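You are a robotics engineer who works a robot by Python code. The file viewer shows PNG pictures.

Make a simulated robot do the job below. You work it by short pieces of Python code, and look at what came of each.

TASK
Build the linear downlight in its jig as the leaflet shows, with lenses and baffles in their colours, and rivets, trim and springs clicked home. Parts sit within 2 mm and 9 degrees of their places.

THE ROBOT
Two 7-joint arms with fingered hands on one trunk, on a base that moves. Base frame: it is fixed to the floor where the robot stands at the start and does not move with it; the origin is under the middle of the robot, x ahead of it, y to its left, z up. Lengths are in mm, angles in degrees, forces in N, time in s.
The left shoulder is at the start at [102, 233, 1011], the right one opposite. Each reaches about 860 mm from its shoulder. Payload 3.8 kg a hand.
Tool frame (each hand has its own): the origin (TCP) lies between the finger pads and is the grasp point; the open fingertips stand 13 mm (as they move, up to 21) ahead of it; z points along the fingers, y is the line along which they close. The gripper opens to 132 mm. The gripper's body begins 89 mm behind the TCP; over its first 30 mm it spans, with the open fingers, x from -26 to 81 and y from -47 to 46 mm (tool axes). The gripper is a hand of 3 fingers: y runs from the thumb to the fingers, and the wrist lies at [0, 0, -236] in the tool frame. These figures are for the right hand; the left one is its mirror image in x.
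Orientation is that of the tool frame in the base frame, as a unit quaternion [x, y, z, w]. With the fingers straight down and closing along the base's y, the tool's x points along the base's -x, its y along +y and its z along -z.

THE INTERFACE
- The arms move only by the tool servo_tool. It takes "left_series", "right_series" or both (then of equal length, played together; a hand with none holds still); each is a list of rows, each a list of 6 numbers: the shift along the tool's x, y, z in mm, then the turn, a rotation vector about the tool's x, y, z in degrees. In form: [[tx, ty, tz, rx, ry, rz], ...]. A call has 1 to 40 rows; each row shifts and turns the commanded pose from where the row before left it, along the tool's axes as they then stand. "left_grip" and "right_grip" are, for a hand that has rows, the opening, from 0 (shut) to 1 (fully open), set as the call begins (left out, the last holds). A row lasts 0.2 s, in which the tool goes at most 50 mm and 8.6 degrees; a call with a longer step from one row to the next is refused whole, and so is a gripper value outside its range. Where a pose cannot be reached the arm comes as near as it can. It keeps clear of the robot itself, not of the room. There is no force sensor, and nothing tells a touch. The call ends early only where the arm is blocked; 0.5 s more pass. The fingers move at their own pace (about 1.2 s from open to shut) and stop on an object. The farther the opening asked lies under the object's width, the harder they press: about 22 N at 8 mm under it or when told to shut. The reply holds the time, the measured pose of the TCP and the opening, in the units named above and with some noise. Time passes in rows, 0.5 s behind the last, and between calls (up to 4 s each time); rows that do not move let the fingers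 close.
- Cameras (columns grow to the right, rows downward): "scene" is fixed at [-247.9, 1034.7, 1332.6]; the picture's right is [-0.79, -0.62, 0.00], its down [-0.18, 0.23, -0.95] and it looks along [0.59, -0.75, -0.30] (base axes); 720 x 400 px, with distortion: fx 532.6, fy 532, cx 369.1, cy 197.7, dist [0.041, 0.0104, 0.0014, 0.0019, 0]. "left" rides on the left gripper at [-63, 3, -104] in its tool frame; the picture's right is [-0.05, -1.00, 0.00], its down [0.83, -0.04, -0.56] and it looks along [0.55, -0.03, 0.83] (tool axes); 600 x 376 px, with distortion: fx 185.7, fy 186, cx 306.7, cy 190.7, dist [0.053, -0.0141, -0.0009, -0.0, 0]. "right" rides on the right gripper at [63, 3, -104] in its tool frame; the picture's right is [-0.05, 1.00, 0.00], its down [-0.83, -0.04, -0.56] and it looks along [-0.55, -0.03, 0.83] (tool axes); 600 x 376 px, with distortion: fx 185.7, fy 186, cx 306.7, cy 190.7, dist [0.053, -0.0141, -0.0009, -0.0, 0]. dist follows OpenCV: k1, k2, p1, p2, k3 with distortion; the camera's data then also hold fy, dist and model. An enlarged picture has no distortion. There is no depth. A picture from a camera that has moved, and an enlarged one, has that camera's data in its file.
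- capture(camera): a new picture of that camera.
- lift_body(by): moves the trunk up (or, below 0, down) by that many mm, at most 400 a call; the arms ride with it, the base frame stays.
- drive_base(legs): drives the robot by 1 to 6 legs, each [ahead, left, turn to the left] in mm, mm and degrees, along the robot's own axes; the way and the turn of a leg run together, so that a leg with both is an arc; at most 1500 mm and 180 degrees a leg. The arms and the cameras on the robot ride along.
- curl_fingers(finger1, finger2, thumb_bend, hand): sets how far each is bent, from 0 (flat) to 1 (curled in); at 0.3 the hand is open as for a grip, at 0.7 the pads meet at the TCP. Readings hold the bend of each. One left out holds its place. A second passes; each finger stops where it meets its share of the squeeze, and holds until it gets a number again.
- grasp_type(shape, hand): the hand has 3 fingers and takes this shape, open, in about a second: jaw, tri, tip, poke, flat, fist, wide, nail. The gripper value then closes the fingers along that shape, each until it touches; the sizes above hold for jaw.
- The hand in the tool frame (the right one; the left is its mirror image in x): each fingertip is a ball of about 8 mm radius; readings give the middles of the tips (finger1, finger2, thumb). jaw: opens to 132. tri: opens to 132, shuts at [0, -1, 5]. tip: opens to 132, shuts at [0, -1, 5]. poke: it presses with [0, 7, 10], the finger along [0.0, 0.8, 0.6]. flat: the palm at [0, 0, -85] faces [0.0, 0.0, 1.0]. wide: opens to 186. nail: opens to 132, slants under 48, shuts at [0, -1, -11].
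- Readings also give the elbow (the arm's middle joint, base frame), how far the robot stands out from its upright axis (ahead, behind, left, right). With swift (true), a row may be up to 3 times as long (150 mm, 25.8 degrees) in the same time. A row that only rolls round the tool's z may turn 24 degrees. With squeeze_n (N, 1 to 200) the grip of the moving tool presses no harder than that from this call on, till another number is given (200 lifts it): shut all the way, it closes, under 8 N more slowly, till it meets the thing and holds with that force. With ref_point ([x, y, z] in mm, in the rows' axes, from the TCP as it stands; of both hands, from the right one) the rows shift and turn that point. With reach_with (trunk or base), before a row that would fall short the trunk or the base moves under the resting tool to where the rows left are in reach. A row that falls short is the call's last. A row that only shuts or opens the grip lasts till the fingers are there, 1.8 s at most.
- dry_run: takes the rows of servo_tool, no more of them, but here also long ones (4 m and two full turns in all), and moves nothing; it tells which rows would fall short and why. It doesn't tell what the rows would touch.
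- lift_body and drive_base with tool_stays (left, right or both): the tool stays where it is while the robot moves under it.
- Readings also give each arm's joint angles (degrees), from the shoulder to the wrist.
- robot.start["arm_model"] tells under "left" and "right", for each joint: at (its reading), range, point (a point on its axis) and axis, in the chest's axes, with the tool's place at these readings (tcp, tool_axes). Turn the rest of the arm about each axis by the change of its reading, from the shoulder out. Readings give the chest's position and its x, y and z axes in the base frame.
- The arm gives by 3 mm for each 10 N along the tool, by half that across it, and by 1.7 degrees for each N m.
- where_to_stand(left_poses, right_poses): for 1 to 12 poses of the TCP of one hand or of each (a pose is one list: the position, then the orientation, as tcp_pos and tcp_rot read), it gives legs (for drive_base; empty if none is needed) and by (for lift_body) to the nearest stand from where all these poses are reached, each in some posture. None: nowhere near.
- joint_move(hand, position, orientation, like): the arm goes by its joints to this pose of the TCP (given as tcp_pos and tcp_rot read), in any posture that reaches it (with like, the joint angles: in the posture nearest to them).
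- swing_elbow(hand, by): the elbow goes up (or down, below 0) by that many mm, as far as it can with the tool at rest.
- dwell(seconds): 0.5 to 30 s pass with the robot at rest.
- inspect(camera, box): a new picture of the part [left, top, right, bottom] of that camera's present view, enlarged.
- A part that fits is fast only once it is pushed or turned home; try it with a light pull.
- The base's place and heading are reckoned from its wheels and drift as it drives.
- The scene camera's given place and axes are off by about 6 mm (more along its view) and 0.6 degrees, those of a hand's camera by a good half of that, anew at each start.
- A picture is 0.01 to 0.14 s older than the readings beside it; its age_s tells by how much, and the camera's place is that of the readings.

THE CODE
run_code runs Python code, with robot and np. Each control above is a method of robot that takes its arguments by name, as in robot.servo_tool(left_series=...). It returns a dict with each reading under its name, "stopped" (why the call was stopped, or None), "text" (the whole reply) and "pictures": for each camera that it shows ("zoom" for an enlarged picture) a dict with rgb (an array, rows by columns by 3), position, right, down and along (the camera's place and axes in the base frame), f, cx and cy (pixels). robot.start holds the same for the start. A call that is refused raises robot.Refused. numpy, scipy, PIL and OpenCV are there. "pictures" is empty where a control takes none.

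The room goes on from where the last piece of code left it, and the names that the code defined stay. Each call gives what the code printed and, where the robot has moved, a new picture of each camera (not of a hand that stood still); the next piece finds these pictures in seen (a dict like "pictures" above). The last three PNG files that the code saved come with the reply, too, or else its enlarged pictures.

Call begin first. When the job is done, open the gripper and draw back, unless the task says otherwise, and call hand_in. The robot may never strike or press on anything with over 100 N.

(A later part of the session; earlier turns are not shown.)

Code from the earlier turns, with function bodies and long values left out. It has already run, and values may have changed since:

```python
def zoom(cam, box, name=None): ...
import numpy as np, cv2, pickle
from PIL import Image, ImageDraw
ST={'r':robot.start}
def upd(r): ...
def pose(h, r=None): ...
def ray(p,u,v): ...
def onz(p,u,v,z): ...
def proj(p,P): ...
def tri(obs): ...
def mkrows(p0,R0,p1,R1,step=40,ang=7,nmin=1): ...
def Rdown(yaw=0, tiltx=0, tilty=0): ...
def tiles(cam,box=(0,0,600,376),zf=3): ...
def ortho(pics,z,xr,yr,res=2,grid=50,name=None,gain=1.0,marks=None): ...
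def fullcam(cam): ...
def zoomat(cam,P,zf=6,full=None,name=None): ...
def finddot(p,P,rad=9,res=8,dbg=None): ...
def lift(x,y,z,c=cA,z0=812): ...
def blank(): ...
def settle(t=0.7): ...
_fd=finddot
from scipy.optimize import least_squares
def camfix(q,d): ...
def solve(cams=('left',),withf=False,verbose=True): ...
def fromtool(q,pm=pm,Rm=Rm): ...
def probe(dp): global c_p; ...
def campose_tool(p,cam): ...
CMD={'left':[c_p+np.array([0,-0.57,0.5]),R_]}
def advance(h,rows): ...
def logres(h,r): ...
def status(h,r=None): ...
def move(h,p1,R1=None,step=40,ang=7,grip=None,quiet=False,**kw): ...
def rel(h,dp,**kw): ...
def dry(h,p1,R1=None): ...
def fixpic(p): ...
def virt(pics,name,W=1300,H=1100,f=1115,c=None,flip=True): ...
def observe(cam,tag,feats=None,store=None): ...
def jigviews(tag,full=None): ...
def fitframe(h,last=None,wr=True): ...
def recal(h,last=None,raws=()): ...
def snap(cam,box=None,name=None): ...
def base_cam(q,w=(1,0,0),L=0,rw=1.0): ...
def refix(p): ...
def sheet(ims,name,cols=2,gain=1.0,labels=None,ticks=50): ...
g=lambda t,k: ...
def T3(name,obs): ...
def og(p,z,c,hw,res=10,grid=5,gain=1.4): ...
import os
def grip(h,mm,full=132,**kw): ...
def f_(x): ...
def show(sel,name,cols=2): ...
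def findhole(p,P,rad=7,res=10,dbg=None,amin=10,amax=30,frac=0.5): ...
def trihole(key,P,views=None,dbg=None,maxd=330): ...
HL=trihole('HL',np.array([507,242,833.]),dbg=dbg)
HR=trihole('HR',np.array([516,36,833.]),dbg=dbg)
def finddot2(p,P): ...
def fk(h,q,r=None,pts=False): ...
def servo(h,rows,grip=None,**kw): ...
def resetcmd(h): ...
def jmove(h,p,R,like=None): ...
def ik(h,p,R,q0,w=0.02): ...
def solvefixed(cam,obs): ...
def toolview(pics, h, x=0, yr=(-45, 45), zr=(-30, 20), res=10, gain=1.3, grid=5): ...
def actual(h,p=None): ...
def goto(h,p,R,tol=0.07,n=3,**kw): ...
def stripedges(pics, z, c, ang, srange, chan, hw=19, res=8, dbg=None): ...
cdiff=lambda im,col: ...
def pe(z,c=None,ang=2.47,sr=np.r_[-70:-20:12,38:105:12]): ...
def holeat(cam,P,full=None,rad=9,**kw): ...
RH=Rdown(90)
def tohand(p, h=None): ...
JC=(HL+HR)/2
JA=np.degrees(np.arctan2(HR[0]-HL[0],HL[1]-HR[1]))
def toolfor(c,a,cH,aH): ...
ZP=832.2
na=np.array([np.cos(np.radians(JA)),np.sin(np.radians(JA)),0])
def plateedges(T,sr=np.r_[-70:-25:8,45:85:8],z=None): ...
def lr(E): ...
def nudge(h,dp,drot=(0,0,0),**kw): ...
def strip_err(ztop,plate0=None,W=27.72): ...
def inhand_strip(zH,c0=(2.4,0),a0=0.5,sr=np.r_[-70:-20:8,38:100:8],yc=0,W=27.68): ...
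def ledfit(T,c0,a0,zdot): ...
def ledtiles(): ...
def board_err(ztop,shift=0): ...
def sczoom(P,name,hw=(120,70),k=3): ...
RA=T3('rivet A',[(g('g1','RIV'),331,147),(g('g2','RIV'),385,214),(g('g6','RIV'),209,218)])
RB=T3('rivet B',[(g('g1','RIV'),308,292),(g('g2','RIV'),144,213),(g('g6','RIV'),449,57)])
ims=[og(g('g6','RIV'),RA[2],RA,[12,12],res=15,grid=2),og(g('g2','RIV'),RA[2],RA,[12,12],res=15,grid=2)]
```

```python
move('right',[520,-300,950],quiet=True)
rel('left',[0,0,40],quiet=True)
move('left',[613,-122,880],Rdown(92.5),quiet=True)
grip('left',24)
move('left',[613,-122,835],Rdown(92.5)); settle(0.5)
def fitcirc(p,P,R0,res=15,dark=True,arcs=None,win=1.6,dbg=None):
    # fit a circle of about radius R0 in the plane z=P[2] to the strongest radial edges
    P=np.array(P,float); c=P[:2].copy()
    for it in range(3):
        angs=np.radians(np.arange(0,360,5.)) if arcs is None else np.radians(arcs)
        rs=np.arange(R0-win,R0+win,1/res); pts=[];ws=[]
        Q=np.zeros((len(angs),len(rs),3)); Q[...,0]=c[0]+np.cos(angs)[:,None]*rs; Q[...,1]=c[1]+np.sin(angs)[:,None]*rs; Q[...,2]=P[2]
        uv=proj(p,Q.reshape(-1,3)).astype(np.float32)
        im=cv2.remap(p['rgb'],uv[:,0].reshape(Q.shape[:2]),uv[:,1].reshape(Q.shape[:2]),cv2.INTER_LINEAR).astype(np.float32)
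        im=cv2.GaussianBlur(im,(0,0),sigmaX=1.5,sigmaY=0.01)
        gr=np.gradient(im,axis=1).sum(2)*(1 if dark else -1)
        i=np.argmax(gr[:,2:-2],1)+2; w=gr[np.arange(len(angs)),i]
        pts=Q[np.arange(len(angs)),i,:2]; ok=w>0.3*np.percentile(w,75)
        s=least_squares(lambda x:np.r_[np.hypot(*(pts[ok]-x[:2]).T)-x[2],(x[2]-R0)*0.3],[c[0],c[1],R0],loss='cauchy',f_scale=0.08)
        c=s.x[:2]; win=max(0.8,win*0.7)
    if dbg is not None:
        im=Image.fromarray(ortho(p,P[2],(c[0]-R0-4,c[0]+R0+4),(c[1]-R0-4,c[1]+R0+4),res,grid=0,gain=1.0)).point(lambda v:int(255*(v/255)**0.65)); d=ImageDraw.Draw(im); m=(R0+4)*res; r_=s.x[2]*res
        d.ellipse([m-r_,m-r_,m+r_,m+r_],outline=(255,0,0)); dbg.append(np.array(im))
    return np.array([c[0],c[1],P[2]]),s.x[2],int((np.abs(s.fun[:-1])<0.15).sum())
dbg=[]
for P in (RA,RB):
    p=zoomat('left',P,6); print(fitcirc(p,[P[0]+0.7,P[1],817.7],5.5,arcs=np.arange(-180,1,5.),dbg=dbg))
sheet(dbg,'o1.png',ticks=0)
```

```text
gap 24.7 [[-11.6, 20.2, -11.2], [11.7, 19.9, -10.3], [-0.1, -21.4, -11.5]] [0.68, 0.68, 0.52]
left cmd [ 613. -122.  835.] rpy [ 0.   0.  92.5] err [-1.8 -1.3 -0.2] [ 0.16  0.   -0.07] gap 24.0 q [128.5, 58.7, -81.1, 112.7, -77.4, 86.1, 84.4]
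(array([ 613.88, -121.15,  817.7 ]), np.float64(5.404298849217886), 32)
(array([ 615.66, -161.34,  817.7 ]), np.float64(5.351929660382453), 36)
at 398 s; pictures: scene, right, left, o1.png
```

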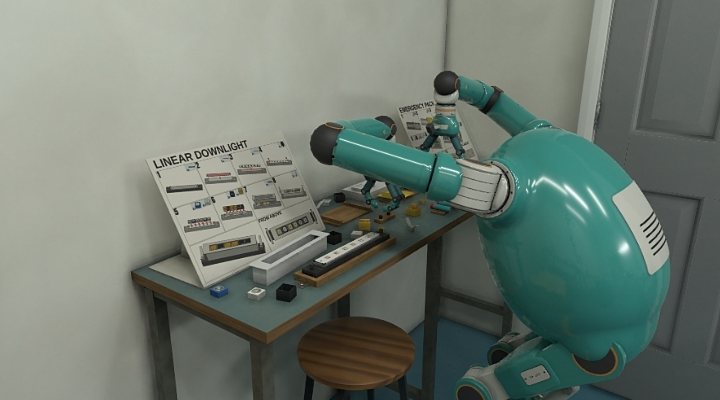

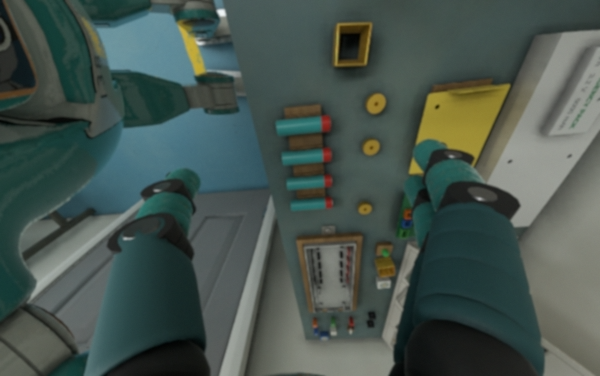

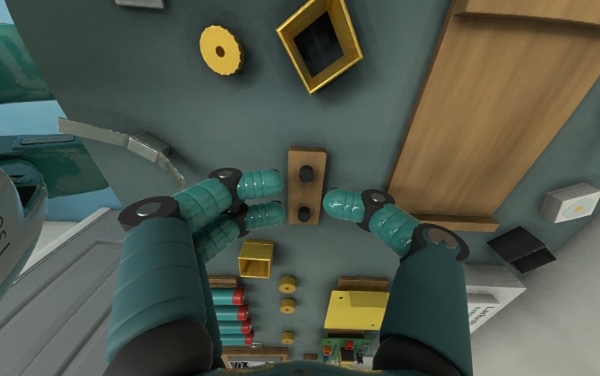

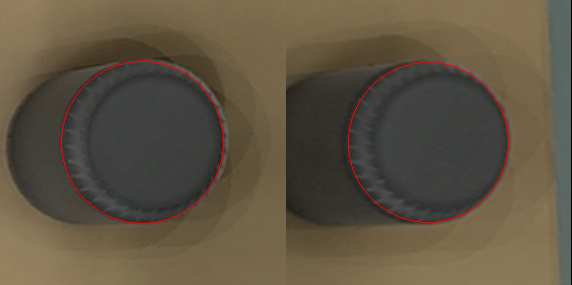

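```python
recal('left',last=45)
grip('left',18); settle(0.5)
p=zoomat('left',RA,6); cR,rad,n=fitcirc(p,[RA[0],RA[1],817.7],5.5,arcs=np.arange(-180,1,5.)); print(cR,rad,n)
move('left',[cR[0]+1.2,RA[1]+0.3,815],step=8,quiet=True)
move('left',[cR[0]+1.2,RA[1]+0.3,808.0],step=3); settle(0.5)
a=zoomat('left',RA,5,name='z1.png')
grip('left',0,squeeze_n=4); r=settle(0.5); print(r['left_finger_gap'],r['left_fingertips'])
a=zoomat('left',RA,5,name='z2.png')
b=sczoom(RA,'z3.png',hw=(90,50),k=4)
```

```text
left frame fit [-0.87 -0.2   0.53  0.02  0.01 -0.17] n 45 chi 0.9011607006655137
gap 18.1 [[-12.3, 16.8, -10.3], [11.7, 17.2, -10.8], [-0.9, -18.1, -12.2]] [0.71, 0.71, 0.54]
[ 612.86 -121.54  817.7 ] 5.414176794375517 32
left cmd [ 614.06 -121.63  808.  ] rpy [ 0.01 -0.02 92.33] err [-0.16 -0.07  0.6 ] [ 0.14 -0.01  0.1 ] gap 17.5 q [125.7, 58.1, -82.4, 113.0, -80.6, 84.0, 84.7]
gap 1.3 [[-12.7, 6.3, -11.1], [11.9, 7.8, -11.8], [-0.3, -10.7, -13.0]] [0.75, 0.75, 0.89]
1.1 [[-12.7, 6.3, -11.1], [11.9, 7.8, -11.8], [-0.3, -10.7, -13.0]]
at 404 s; pictures: scene, left, z1.png, z2.png, z3.png
```

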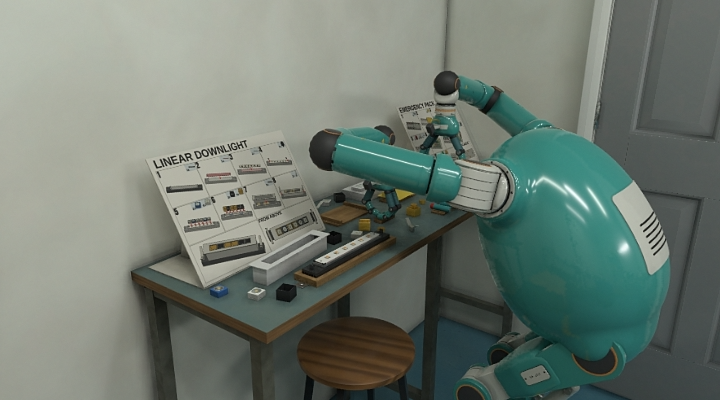

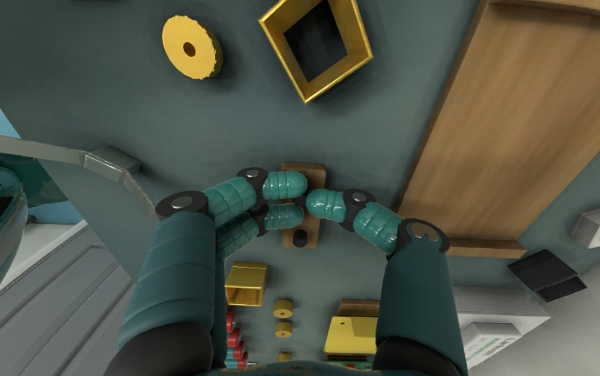

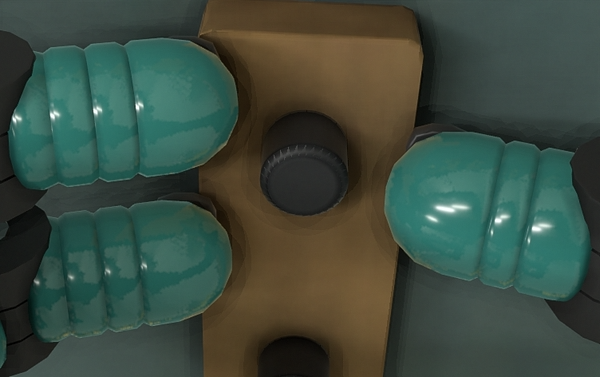

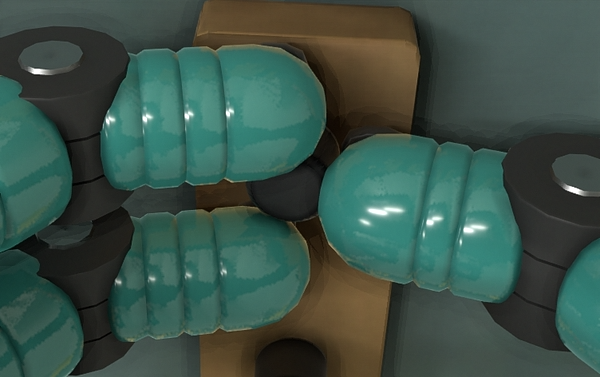

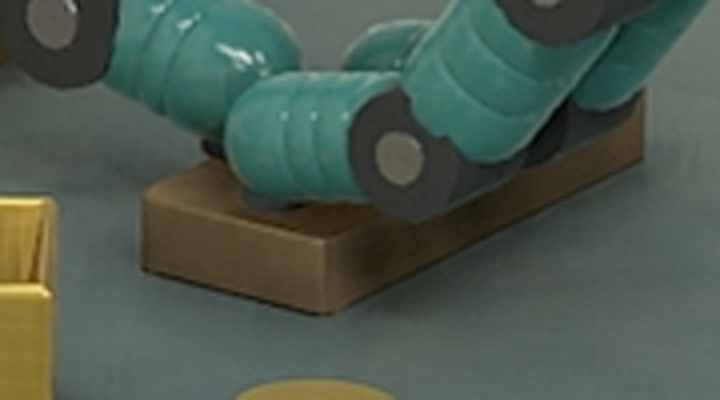

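```python
rel('left',[0,0,16],step=3); r=settle(0.5); print(r['left_finger_gap'],r['left_fingertips'])
a=zoomat('left',RA+[0,0,16],5,name='z2.png')
b=sczoom(RA+[0,0,8],'z3.png',hw=(90,50),k=4)
```

```text
left cmd [ 614.06 -121.63  824.  ] rpy [ 0.01 -0.02 92.33] err [-1.06  1.23  0.9 ] [ 0.14 -0.01  0.1 ] gap 0.0 q [127.0, 58.4, -81.3, 112.6, -78.8, 85.5, 84.3]
0.0 [[-12.0, 3.1, -11.0], [12.3, 3.4, -10.9], [0.2, -6.9, -12.7]]
at 406 s; pictures: scene, left, z2.png, z3.png
```

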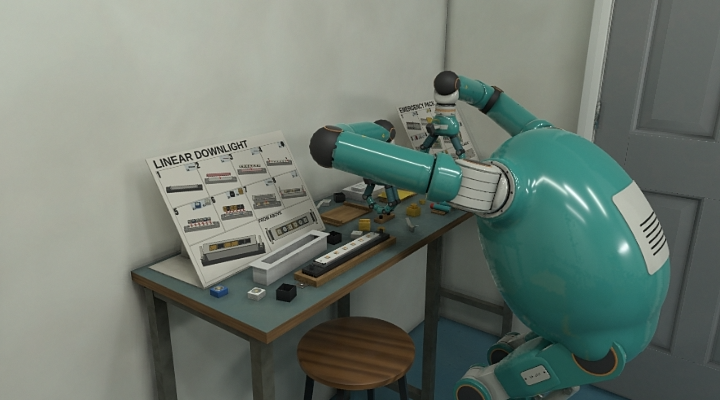

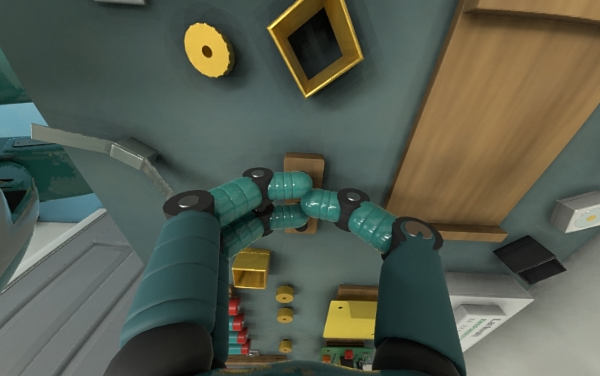

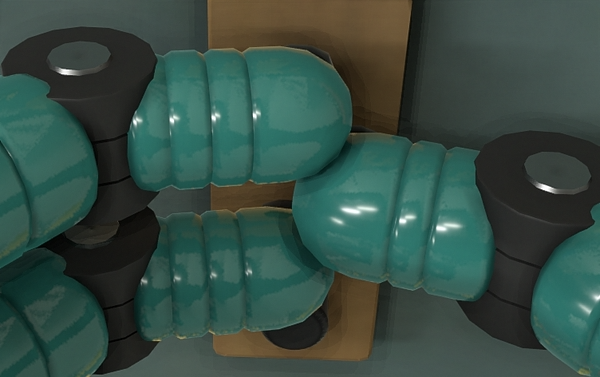

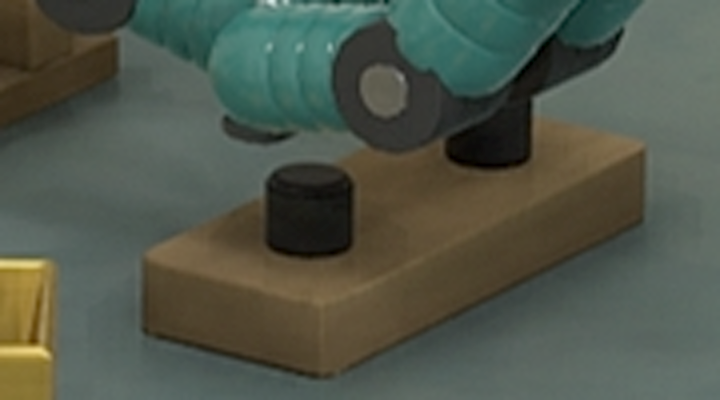

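```python
def tips(h='left'):
    r=ST['r']; print('  t',r['time'],'gap',r[h+'_finger_gap'],r[h+'_fingertips'],r[h+'_bend'],'tcp',r[h+'_tcp_pos'])
grip('left',16,squeeze_n=200); settle(0.5)
p=zoomat('left',RA,6); cR,rad,n=fitcirc(p,[RA[0],RA[1],817.7],5.5,arcs=np.arange(-180,1,5.)); print(cR,rad,n)
move('left',[cR[0]+2.0,RA[1]+0.3,809],step=8,quiet=True)
for z in (807.5,806.5,805.5):
    move('left',[cR[0]+2.0,RA[1]+0.3,z],quiet=True); settle(0.5); tips()
    p=zoomat('left',RA,6); print(fitcirc(p,[RA[0],RA[1],817.7],5.5,arcs=np.arange(-180,1,5.)))
b=sczoom(RA,'z1.png',hw=(90,50),k=4)
grip('left',0,squeeze_n=1.5); r=settle(1.0); tips()
a=zoomat('left',RA,5,name='z2.png')
b=sczoom(RA,'z3.png',hw=(90,50),k=4)
```

```text
gap 13.8 [[-12.1, 16.4, -9.8], [11.9, 15.3, -9.1], [-0.5, -16.7, -11.4]] [0.71, 0.71, 0.55]
[ 612.85 -121.74  817.7 ] 5.246751453678746 27
  t 409.4 gap 13.9 [[-12.1, 16.4, -9.8], [11.9, 15.3, -9.1], [-0.5, -16.7, -11.4]] [0.71, 0.71, 0.55] tcp [615.2, -123.2, 807.8]
(array([ 612.49, -121.47,  817.7 ]), np.float64(5.35982636071591), 32)
  t 410.4 gap 13.9 [[-12.3, 15.3, -10.3], [11.3, 16.0, -10.7], [-0.5, -16.7, -11.4]] [0.71, 0.71, 0.55] tcp [615.1, -121.9, 806.3]
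(array([ 612.58, -121.32,  817.7 ]), np.float64(5.344996448031479), 32)
  t 411.3 gap 14.1 [[-12.3, 15.3, -10.3], [11.3, 16.0, -10.7], [-0.5, -16.7, -11.4]] [0.71, 0.71, 0.55] tcp [615.0, -121.9, 806.0]
(array([ 612.57, -120.83,  817.7 ]), np.float64(5.337628115485413), 34)
gap 2.9 [[-11.7, 8.8, -10.9], [11.8, 8.0, -11.2], [-0.3, -9.5, -11.6]] [0.74, 0.74, 0.86]
  t 413.0 gap 0.9 [[-12.2, 8.4, -10.9], [12.7, 7.6, -11.4], [-0.3, -9.5, -11.6]] [0.74, 0.75, 0.88] tcp [615.3, -121.9, 806.0]
at 413 s; pictures: scene, left, z1.png, z2.png, z3.png
```

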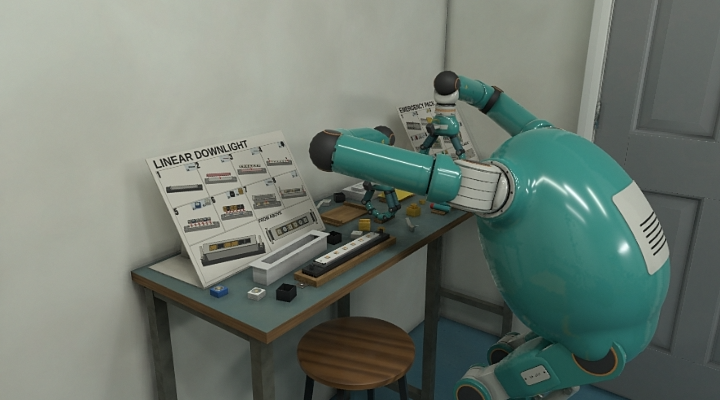

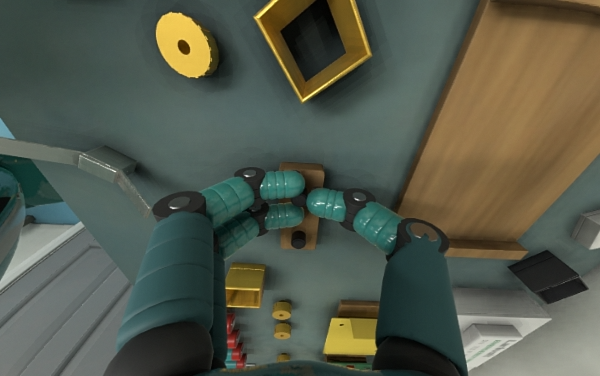

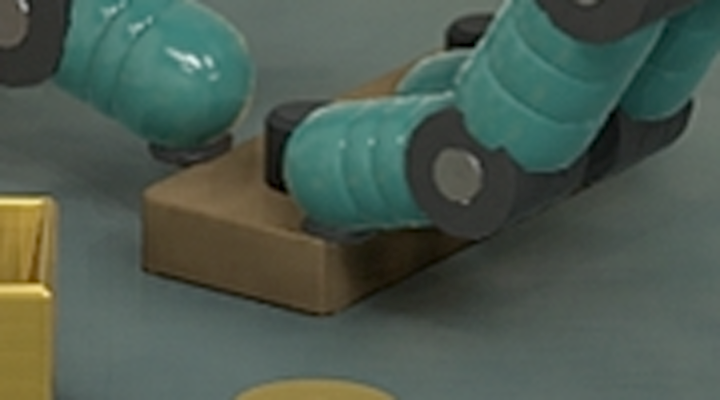

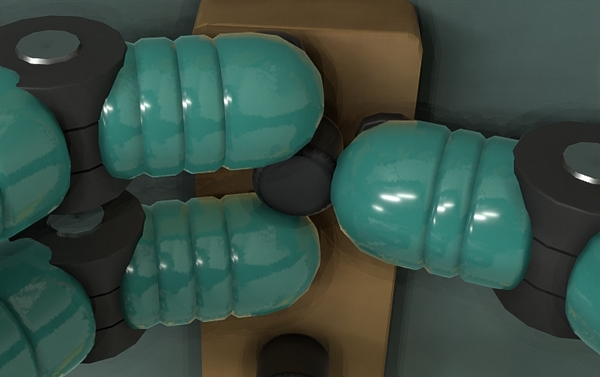

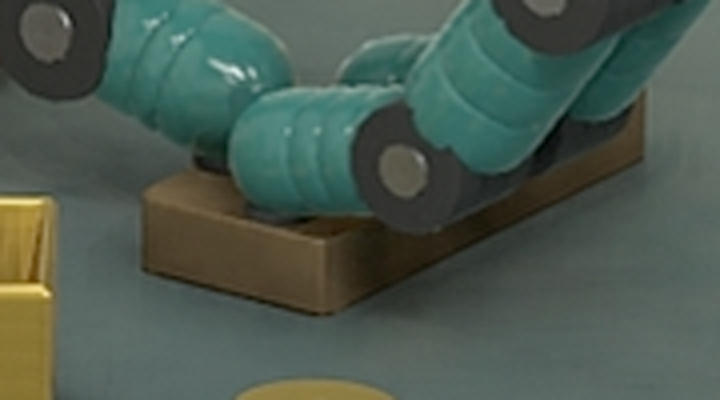

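```python
rel('left',[0,0,5],step=2.5); tips()
for i in range(2): settle(1.0); tips()
a=zoomat('left',RA+[0,0,5],5,name='z2.png')
b=sczoom(RA,'z3.png',hw=(90,50),k=4)
```

```text
left cmd [ 614.85 -121.63  810.5 ] rpy [ 0.01 -0.02 92.33] err [-1.75 -0.07  0.1 ] [ 0.14 -0.01  0.1 ] gap 0.3 q [125.6, 58.0, -81.9, 112.7, -80.5, 84.5, 84.5]
  t 413.8 gap 0.3 [[-11.4, 8.1, -9.3], [12.7, 7.6, -11.4], [-0.3, -9.5, -11.6]] [0.74, 0.75, 0.87] tcp [613.1, -121.7, 810.6]
  t 414.8 gap 0.3 [[-11.4, 8.1, -9.3], [12.7, 7.6, -11.4], [-0.3, -9.5, -11.6]] [0.74, 0.75, 0.87] tcp [613.2, -121.7, 810.7]
  t 415.8 gap 0.3 [[-11.4, 8.1, -9.3], [12.7, 7.6, -11.4], [-0.3, -9.5, -11.6]] [0.74, 0.75, 0.87] tcp [613.2, -121.7, 810.7]
at 416 s; pictures: scene, left, z2.png, z3.png
```

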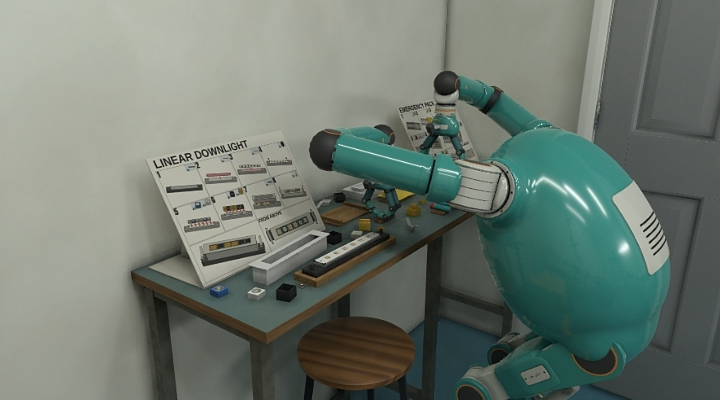

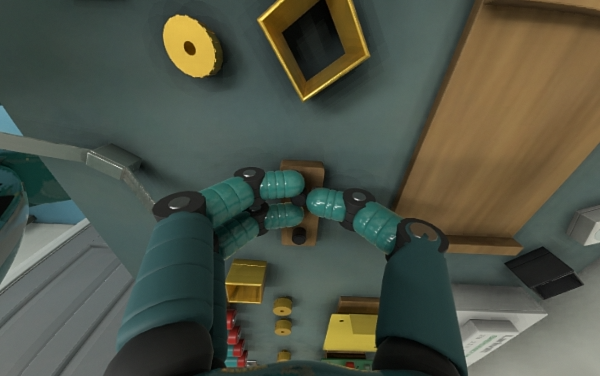

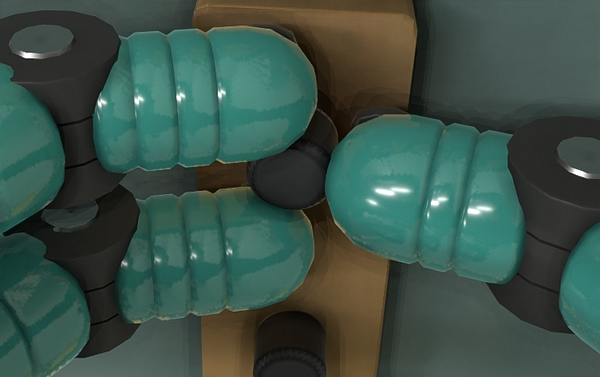

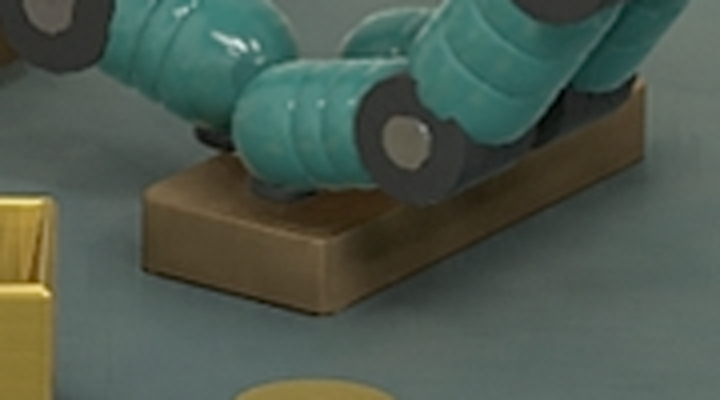

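```python
rel('left',[0,0,20],step=4); tips(); settle(1.0); tips()
a=zoomat('left',RA+[0,0,25],5,name='z2.png')
b=sczoom(RA+[0,0,12],'z3.png',hw=(90,50),k=4)
```

```text
left cmd [ 614.85 -121.63  830.5 ] rpy [ 0.01 -0.02 92.33] err [ 0.95 -0.37  0.8 ] [ 0.14 -0.01  0.1 ] gap 0.3 q [127.3, 58.5, -80.4, 112.0, -78.2, 86.5, 84.0]
  t 417.2 gap 0.3 [[-11.4, 8.1, -9.3], [12.7, 7.6, -11.4], [-0.3, -9.5, -11.6]] [0.74, 0.75, 0.87] tcp [615.8, -122.0, 831.3]
  t 418.2 gap 0.3 [[-11.4, 8.1, -9.3], [12.7, 7.6, -11.4], [-0.3, -9.5, -11.6]] [0.74, 0.75, 0.87] tcp [615.9, -122.0, 831.2]
at 418 s; pictures: scene, left, z2.png, z3.png
```

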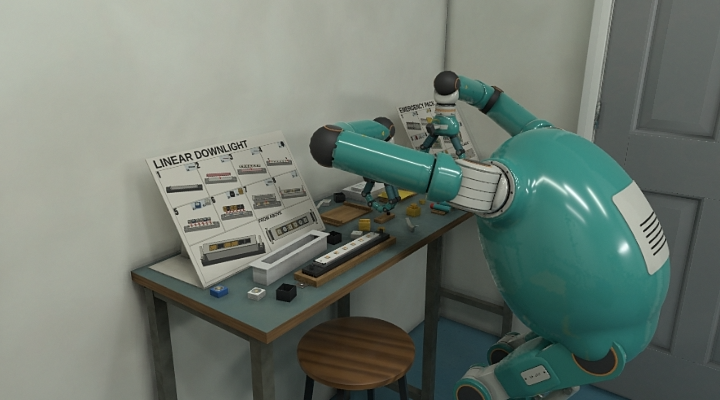

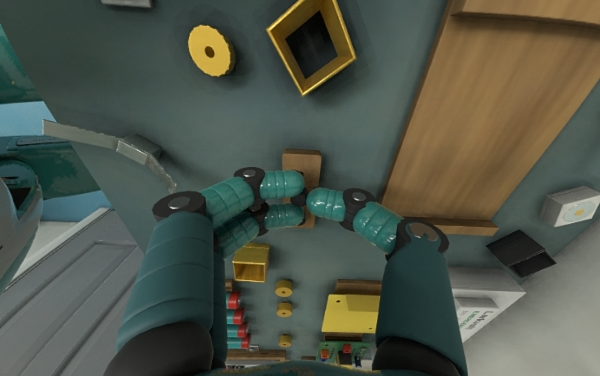

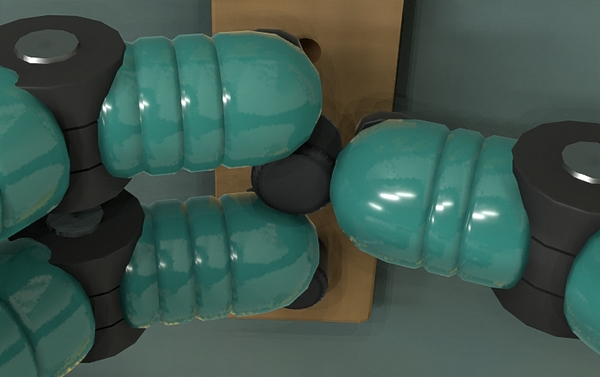

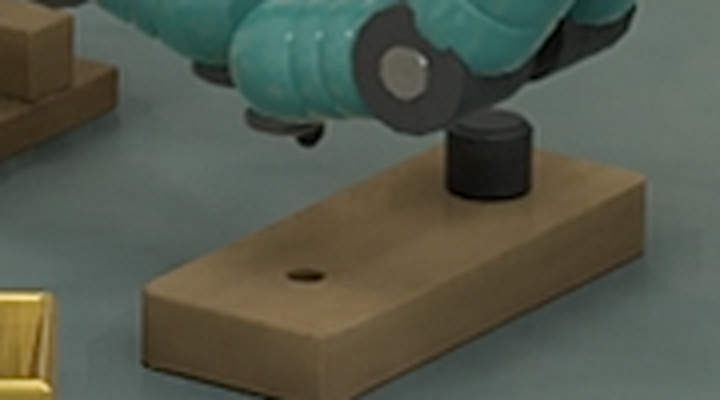

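```python
move('left',[612,-110,895],step=15,quiet=True)
move('left',[560,20,895],Rdown(92.5),step=20)
move('right',[560,-260,930],Rdown(90,0,-20))
move('right',[560,-85,890],Rdown(90,0,-56)); settle(0.7); tips()
pa=zoomat('right',CMD['left'][0],6,name='z1.png'); ta=actual('left')
```

```text
left cmd [560.  20. 895.] rpy [ 0.   0.  92.5] err [-0.1 -1.3  0.4] [ 0.08  0.08 -0.07] gap 0.3 q [127.2, 87.6, -71.4, 127.4, -68.0, 94.1, 72.7]
NOTE: ['right hand out of reach, approached as far as the arm can: row 15 (row 15: joint 6, 7 at its end (1 is at the shoulder); short by 3.0 mm and 7.0 degrees)']
STOPPED: short
right cmd [ 539.62 -277.61  939.87] rpy [ 10.34 -10.93   3.33] err None None gap 132.0 q [107.7, 50.8, -29.2, 130.2, -79.7, 114.7, -172.8]
NOTE: ['right hand out of reach, approached as far as the arm can: row 1 (row 1: joint 6, 7 at its end (1 is at the shoulder); short by 14.0 mm and 6.0 degrees)']
STOPPED: short
right cmd [ 538.84 -275.65  938.63] rpy [ 10.58 -11.25   3.88] err None None gap 132.0 q [107.7, 50.6, -29.2, 130.8, -80.0, 114.4, -172.9]
  t 426.1 gap 0.3 [[-11.4, 8.1, -9.3], [12.7, 7.6, -11.4], [-0.3, -9.5, -11.6]] [0.74, 0.75, 0.87] tcp [560.0, 19.0, 895.4]
at 426 s; pictures: scene, right, left, z1.png
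```

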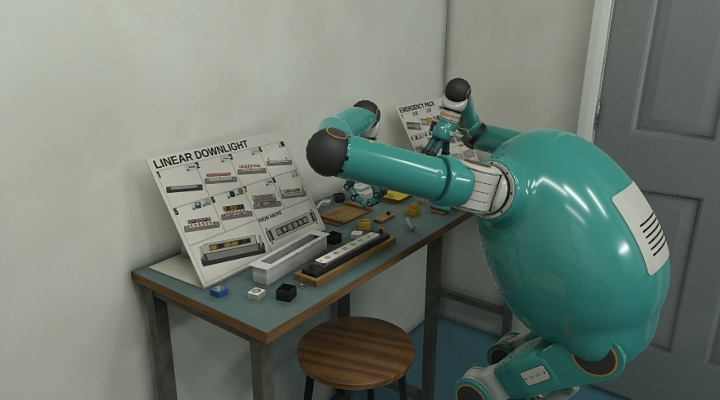

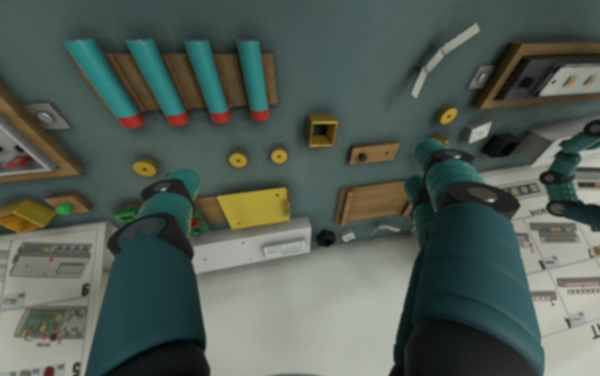

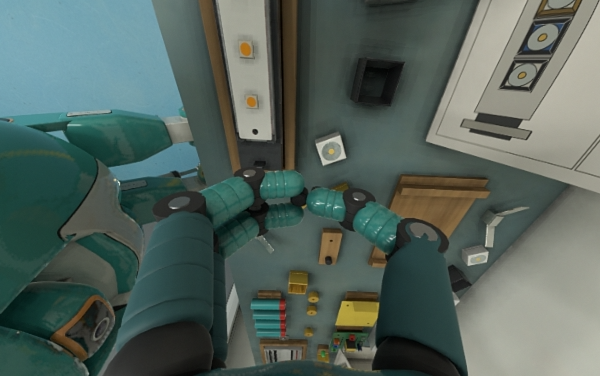

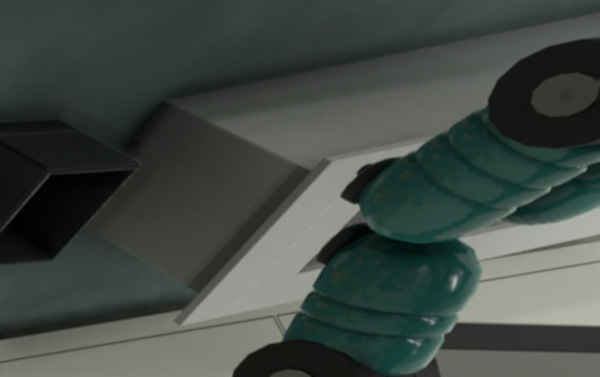

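```python
def yawof(h,R=None):
    R=R or CMD[h][1]
    y=R.apply([0,1,0]); a=np.degrees(np.arctan2(y[1],y[0]))-90
    q7=ST['r'][h+'_joint angles'][6]
    ref=(20+q7) if h=='left' else (175-q7)
    return a+360*np.round((ref-a)/360)
def movey(h,p,yaw,tx=0,ty=0,**kw):
    y0=yawof(h); p0=CMD[h][0].copy(); p=np.array(p,float)
    n=int(np.ceil(abs(yaw-y0)/100))
    for i in range(1,n):
        r=move(h,p0+(p-p0)*i/n,Rdown(y0+(yaw-y0)*i/n),quiet=True,**{k:v for k,v in kw.items() if k!='quiet'})
        if r['stopped']: return r
    return move(h,p,Rdown(yaw,tx,ty),**kw)
print(yawof('right'),yawof('left'))
r=movey('right',[560,-260,940],90,0,-20)
if not r['stopped']:
    dry('right',[560,-85,890],Rdown(90,0,-56))
```

```text
365.9635166757294 92.5
right cmd [ 560. -260.  940.] rpy [  0. -20.  90.] err [ 0.3 -0.8 -1.6] [ 0.04  0.08 -0.48] gap 132.0 q [145.6, 74.5, -86.1, 122.5, -57.8, 69.2, 77.3]
every row is in reach
right fingertips at the last pose, as now bent (base frame): [[486.0, -88.0, 877.0], [486.0, -74.0, 896.0], [635.0, -82.0, 887.0]]
at 436 s; pictures: scene, right
```

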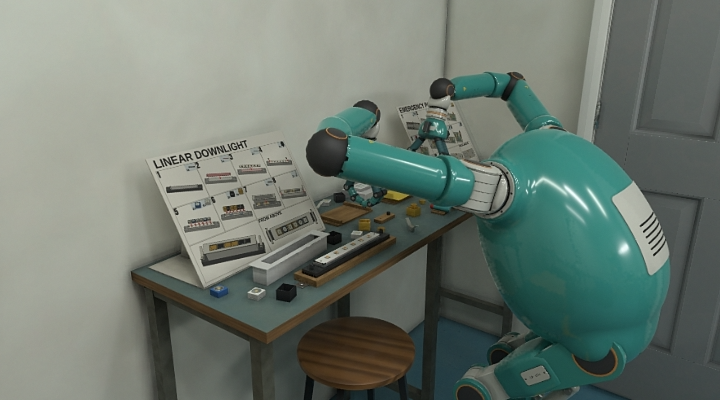

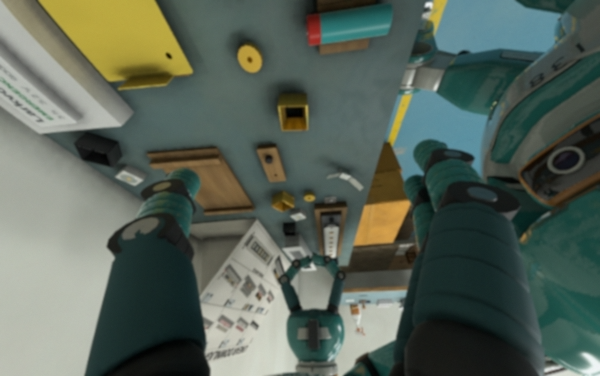

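```python
move('right',[560,-75,892],Rdown(90,0,-56)); settle(0.7); tips()
def hview(p,h='left',plane='x',off=0,c=(0,0),hw=(20,16),res=14,gain=1.5,grid=5):
    # flat view in the hand frame H of hand h, on the plane facing the camera through the TCP axis
    tp,Ra=actual(h); RHb=Ra*RH.inv()
    d=RHb.inv().apply(p['position']-tp); az=np.arctan2(d[1],d[0]); e=np.array([-np.sin(az),np.cos(az),0]); nn=np.array([np.cos(az),np.sin(az),0])
    us=np.arange(c[0]-hw[0],c[0]+hw[0],1/res); zs=np.arange(c[1]+hw[1],c[1]-hw[1],-1/res)
    Z,U=np.meshgrid(zs,us,indexing='ij'); Pn=U.ravel()[:,None]*e+Z.ravel()[:,None]*np.array([0,0,1.])+off*nn
    uv=proj(p,tp+RHb.apply(Pn)).astype(np.float32)
    im=cv2.remap(p['rgb'],uv[:,0].reshape(Z.shape),uv[:,1].reshape(Z.shape),cv2.INTER_CUBIC)
    im=Image.fromarray((255*(im/255.)**(1/gain)).astype(np.uint8)); dr=ImageDraw.Draw(im,'RGBA')
    for y in np.arange(np.ceil(us[0]/grid)*grid,us[-1],grid):
        k=(y-us[0])*res; dr.line([(k,0),(k,im.size[1])],fill=(255,255,0,70)); dr.text((k+2,2),'%g'%y,fill='yellow')
    for z in np.arange(np.ceil(zs[-1]/grid)*grid,zs[0],grid):
        k=(zs[0]-z)*res; dr.line([(0,k),(im.size[0],k)],fill=(255,255,0,70)); dr.text((2,k),'%g'%z,fill='yellow')
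    print('view from az %.1f el %.1f; right in picture ='%(np.degrees(az),np.degrees(np.arctan2(d[2],np.hypot(*d[:2])))),e)
    return np.array(im)
ims=[]
p=zoomat('right',CMD['left'][0],6); ims.append(hview(p,c=(0,4)))
move('left',[560,20,895],Rdown(40)); settle(0.6)
p=zoomat('right',CMD['left'][0],6); ims.append(hview(p,c=(0,4)))
sheet(ims,'o1.png',ticks=0)
```

```text
right cmd [560. -75. 892.] rpy [  0. -56.  90.] err [ 1.7 -0.5 -2.3] [0.21 0.11 0.15] gap 132.0 q [130.6, 57.7, -91.2, 123.3, -85.4, 19.4, 94.4]
  t 438.2 gap 0.3 [[-11.4, 8.1, -9.3], [12.7, 7.6, -11.4], [-0.3, -9.5, -11.6]] [0.74, 0.75, 0.87] tcp [560.0, 19.0, 895.4]
view from az -93.9 el 1.0; right in picture = [ 1.   -0.07  0.  ]
left cmd [560.  20. 895.] rpy [ 0.  0. 40.] err [-0.1 -1.   0.4] [ 0.04 -0.11 -0.27] gap 0.3 q [123.0, 87.1, -67.0, 127.5, -68.8, 95.3, 20.6]
view from az -41.2 el 1.0; right in picture = [0.66 0.75 0.  ]
at 441 s; pictures: scene, right, left, o1.png
```

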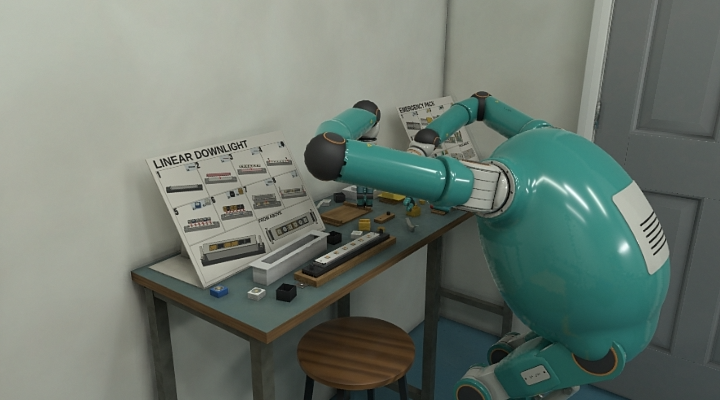

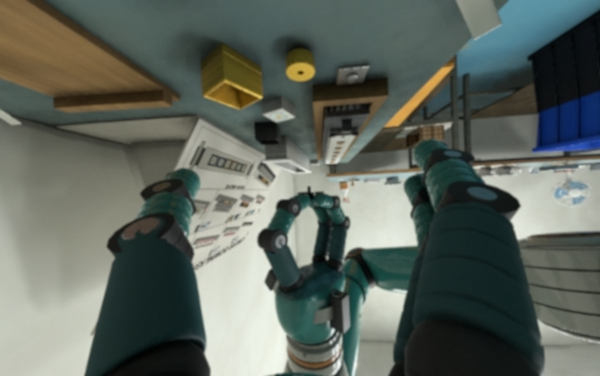

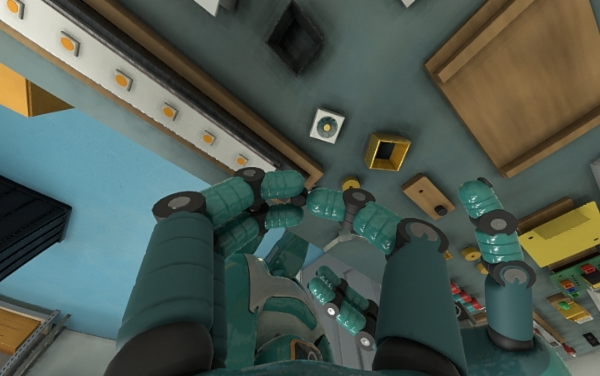

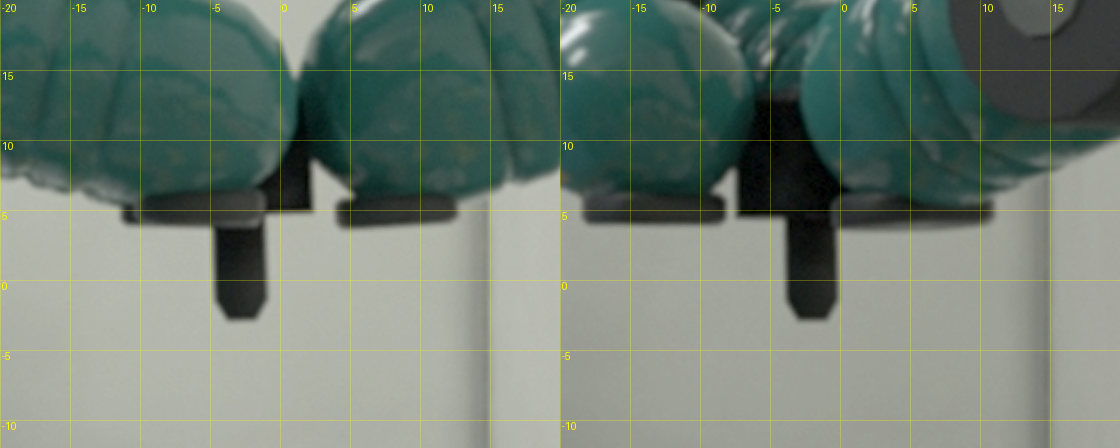

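```python
BC=np.array([511.2,139.1,836.96]); BA=2.47
ub=np.array([np.sin(np.radians(BA)),-np.cos(np.radians(BA)),0]); nb=np.array([np.cos(np.radians(BA)),np.sin(np.radians(BA)),0])
LM={'L%d'%(i+1):BC+ub*(-80+32*i) for i in range(6)}
AREA={k:(28,40) for k in LM}
def locate(h,marks=None,sz=0.7,quiet=False):
    full=snap(h); obs=[]
    for k,P in (marks or LM).items():
        if np.linalg.norm(P-full['position'])>300: continue
        p=zoomat(h,P,6,full)
        if p is None: continue
        f=_fd(p,P,rad=7,res=10)
        lo,hi=AREA.get(k,(22,30))
        if f and lo<f[2]<hi: obs.append((k,p,f[0],P))
    def res(t):
        return np.concatenate([(proj(p,P-t)[0]-uv)/p['f']*np.linalg.norm(P-p['position'])/0.06 for k,p,uv,P in obs]+[t/np.array([2,2,sz])])
    s=least_squares(res,np.zeros(3)); tp,Ra=actual(h,full)
    if not quiet: print('locate',h,[o[0] for o in obs],'shift',s.x,'res',np.round(np.abs(s.fun[:-3]).max()*0.06,2) if obs else None,'true-cmd',tp+s.x-CMD[h][0])
    return tp+s.x,Ra,s.x
def inbase(tp,Ra,PH): return tp+(Ra*RH.inv()).apply(PH)
p=tohand(zoomat('left',CMD['left'][0]+[0,0,12],6)); dbg=[]
print(fitcirc(p,[-2.6,0,11.7],5.4,arcs=np.r_[-200:-140:4.,-100:-50:4.],dbg=dbg)); sheet(dbg,'o1.png',ticks=0)
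tipH=np.array([-2.8,-0.2,-3.3])
HOLE_R=BC+ub*103.5+[0.1,-0.2,-2.2]; HOLE_L=BC-ub*103.5+[0,-0.2,-2.2]
Rr=Rdown(90+BA)
move('right',[516,-50,876],Rdown(90,0,-50),quiet=True)
move('left',HOLE_R+[0,0,40]-(Rr*RH.inv()).apply(tipH),Rr,step=20,quiet=True)
move('left',HOLE_R+[0,0,4]-(Rr*RH.inv()).apply(tipH),Rr,step=10); settle(0.5)
tp,Ra,s=locate('left'); print('tip - hole',inbase(tp,Ra,tipH)-HOLE_R)
def rside(P,name,zf=6):
    p=zoomat('right',P,zf); Image.fromarray((255*(p['rgb'][::-1,::-1]/255.)**(1/1.4)).astype(np.uint8)).save(name); return p
p=rside(HOLE_R,'z1.png'); b=sczoom(HOLE_R,'z2.png',hw=(90,50),k=4)
```

```text
(array([-2.81,  0.85, 11.7 ]), np.float64(5.516001274625677), 20)
left cmd [518.55  35.82 842.06] rpy [ 0.    0.   92.47] err [ 0.25 -1.22  0.34] [-0.   -0.   -0.04] gap 0.2 q [120.7, 94.5, -73.5, 139.3, -73.3, 86.4, 75.1]
locate left ['L5', 'L6'] shift [-0.07 -0.21  0.33] res 0.04 true-cmd [ 0.05 -0.54  0.4 ]
tip - hole [ 0.05 -0.54  4.41]
at 445 s; pictures: scene, right, left, o1.png, z1.png, z2.png
```

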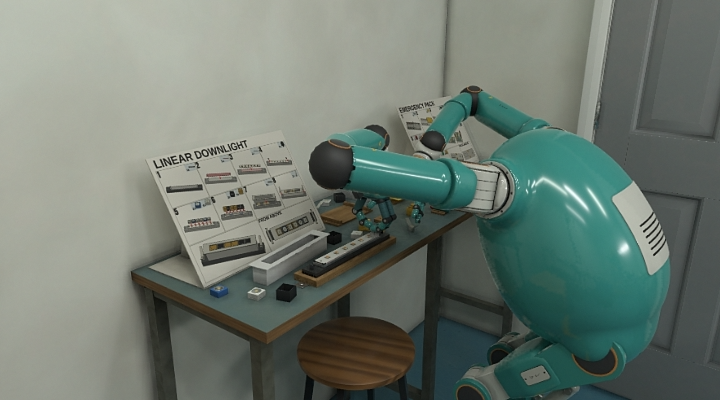

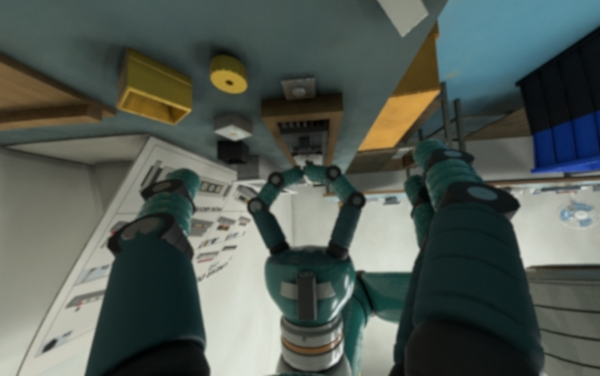

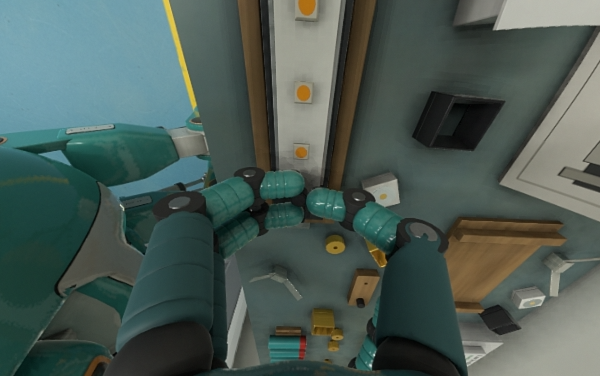

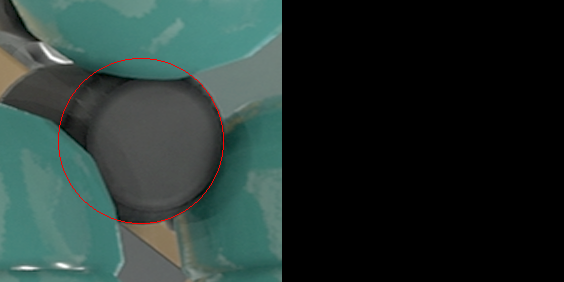

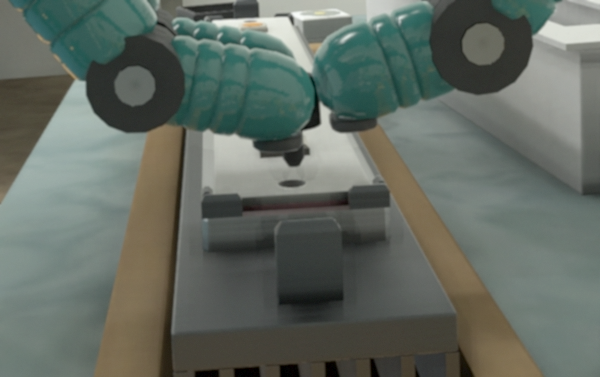

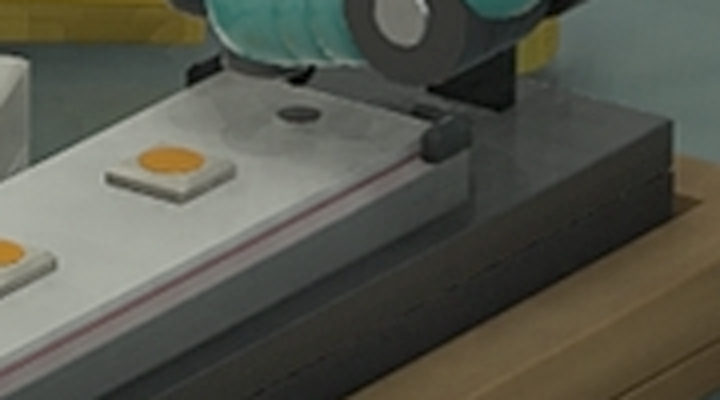

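```python
nudge('left',[-0.1,0.3,-6],step=1.5); settle(0.5); tips()
p=rside(HOLE_R,'z1.png')
nudge('left',[0,0,-3.2],step=1); settle(0.5); tips()
tp,Ra,s=locate('left'); print('tip - hole',inbase(tp,Ra,tipH)-HOLE_R)
p=rside(HOLE_R,'z2.png'); a=zoomat('left',HOLE_R+[0,0,10],5,name='z3.png')
```

```text
t 447.2 gap 0.2 [[-11.4, 8.1, -9.3], [12.7, 7.6, -11.4], [-0.3, -9.5, -11.6]] [0.74, 0.75, 0.87] tcp [520.1, 36.1, 838.0]
  t 448.8 gap 0.2 [[-11.4, 8.1, -9.3], [12.7, 7.6, -11.4], [-0.3, -9.5, -11.6]] [0.74, 0.75, 0.87] tcp [518.8, 34.6, 833.2]
locate left ['L5', 'L6'] shift [-0.1  -0.23  0.6 ] res 0.01 true-cmd [-0.03 -0.54  0.82]
tip - hole [-0.13 -0.24 -4.38]
at 449 s; pictures: scene, left, z1.png, z2.png, z3.png
```

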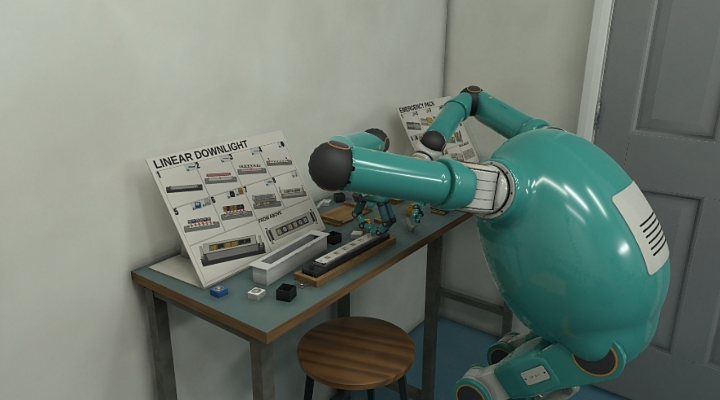

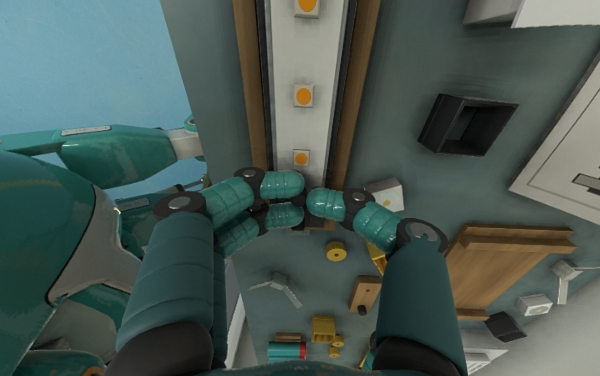

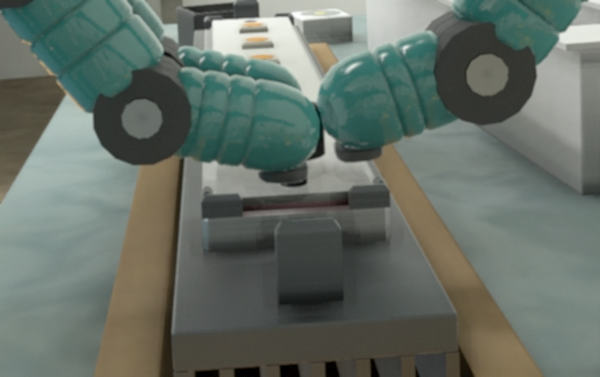

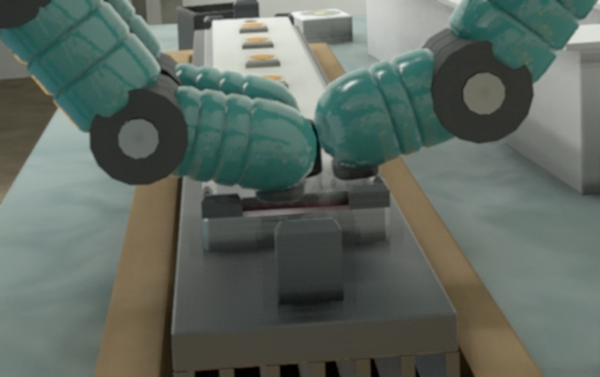

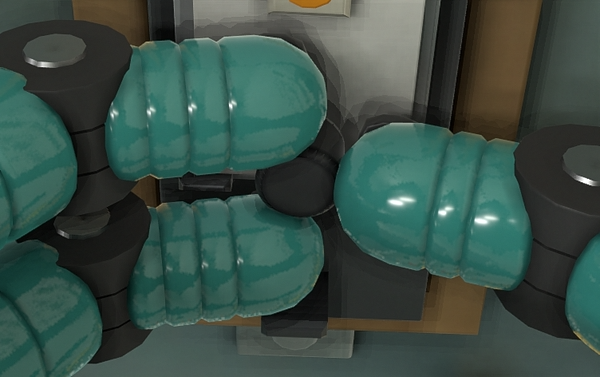

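```python
nudge('left',[0,0,-1.3],step=1); settle(0.5)
grip('left',18); settle(0.5)
rel('left',[0,0,25],step=5,quiet=True); settle(0.5)
p0=rside(HOLE_R,'z2.png'); b=sczoom(HOLE_R,'z3.png',hw=(90,50),k=4)
```

```text
gap 18.6 [[-11.4, 17.0, -10.6], [11.6, 16.5, -11.4], [0.7, -19.1, -12.3]] [0.7, 0.7, 0.54]
at 453 s; pictures: scene, left, z2.png, z3.png
```

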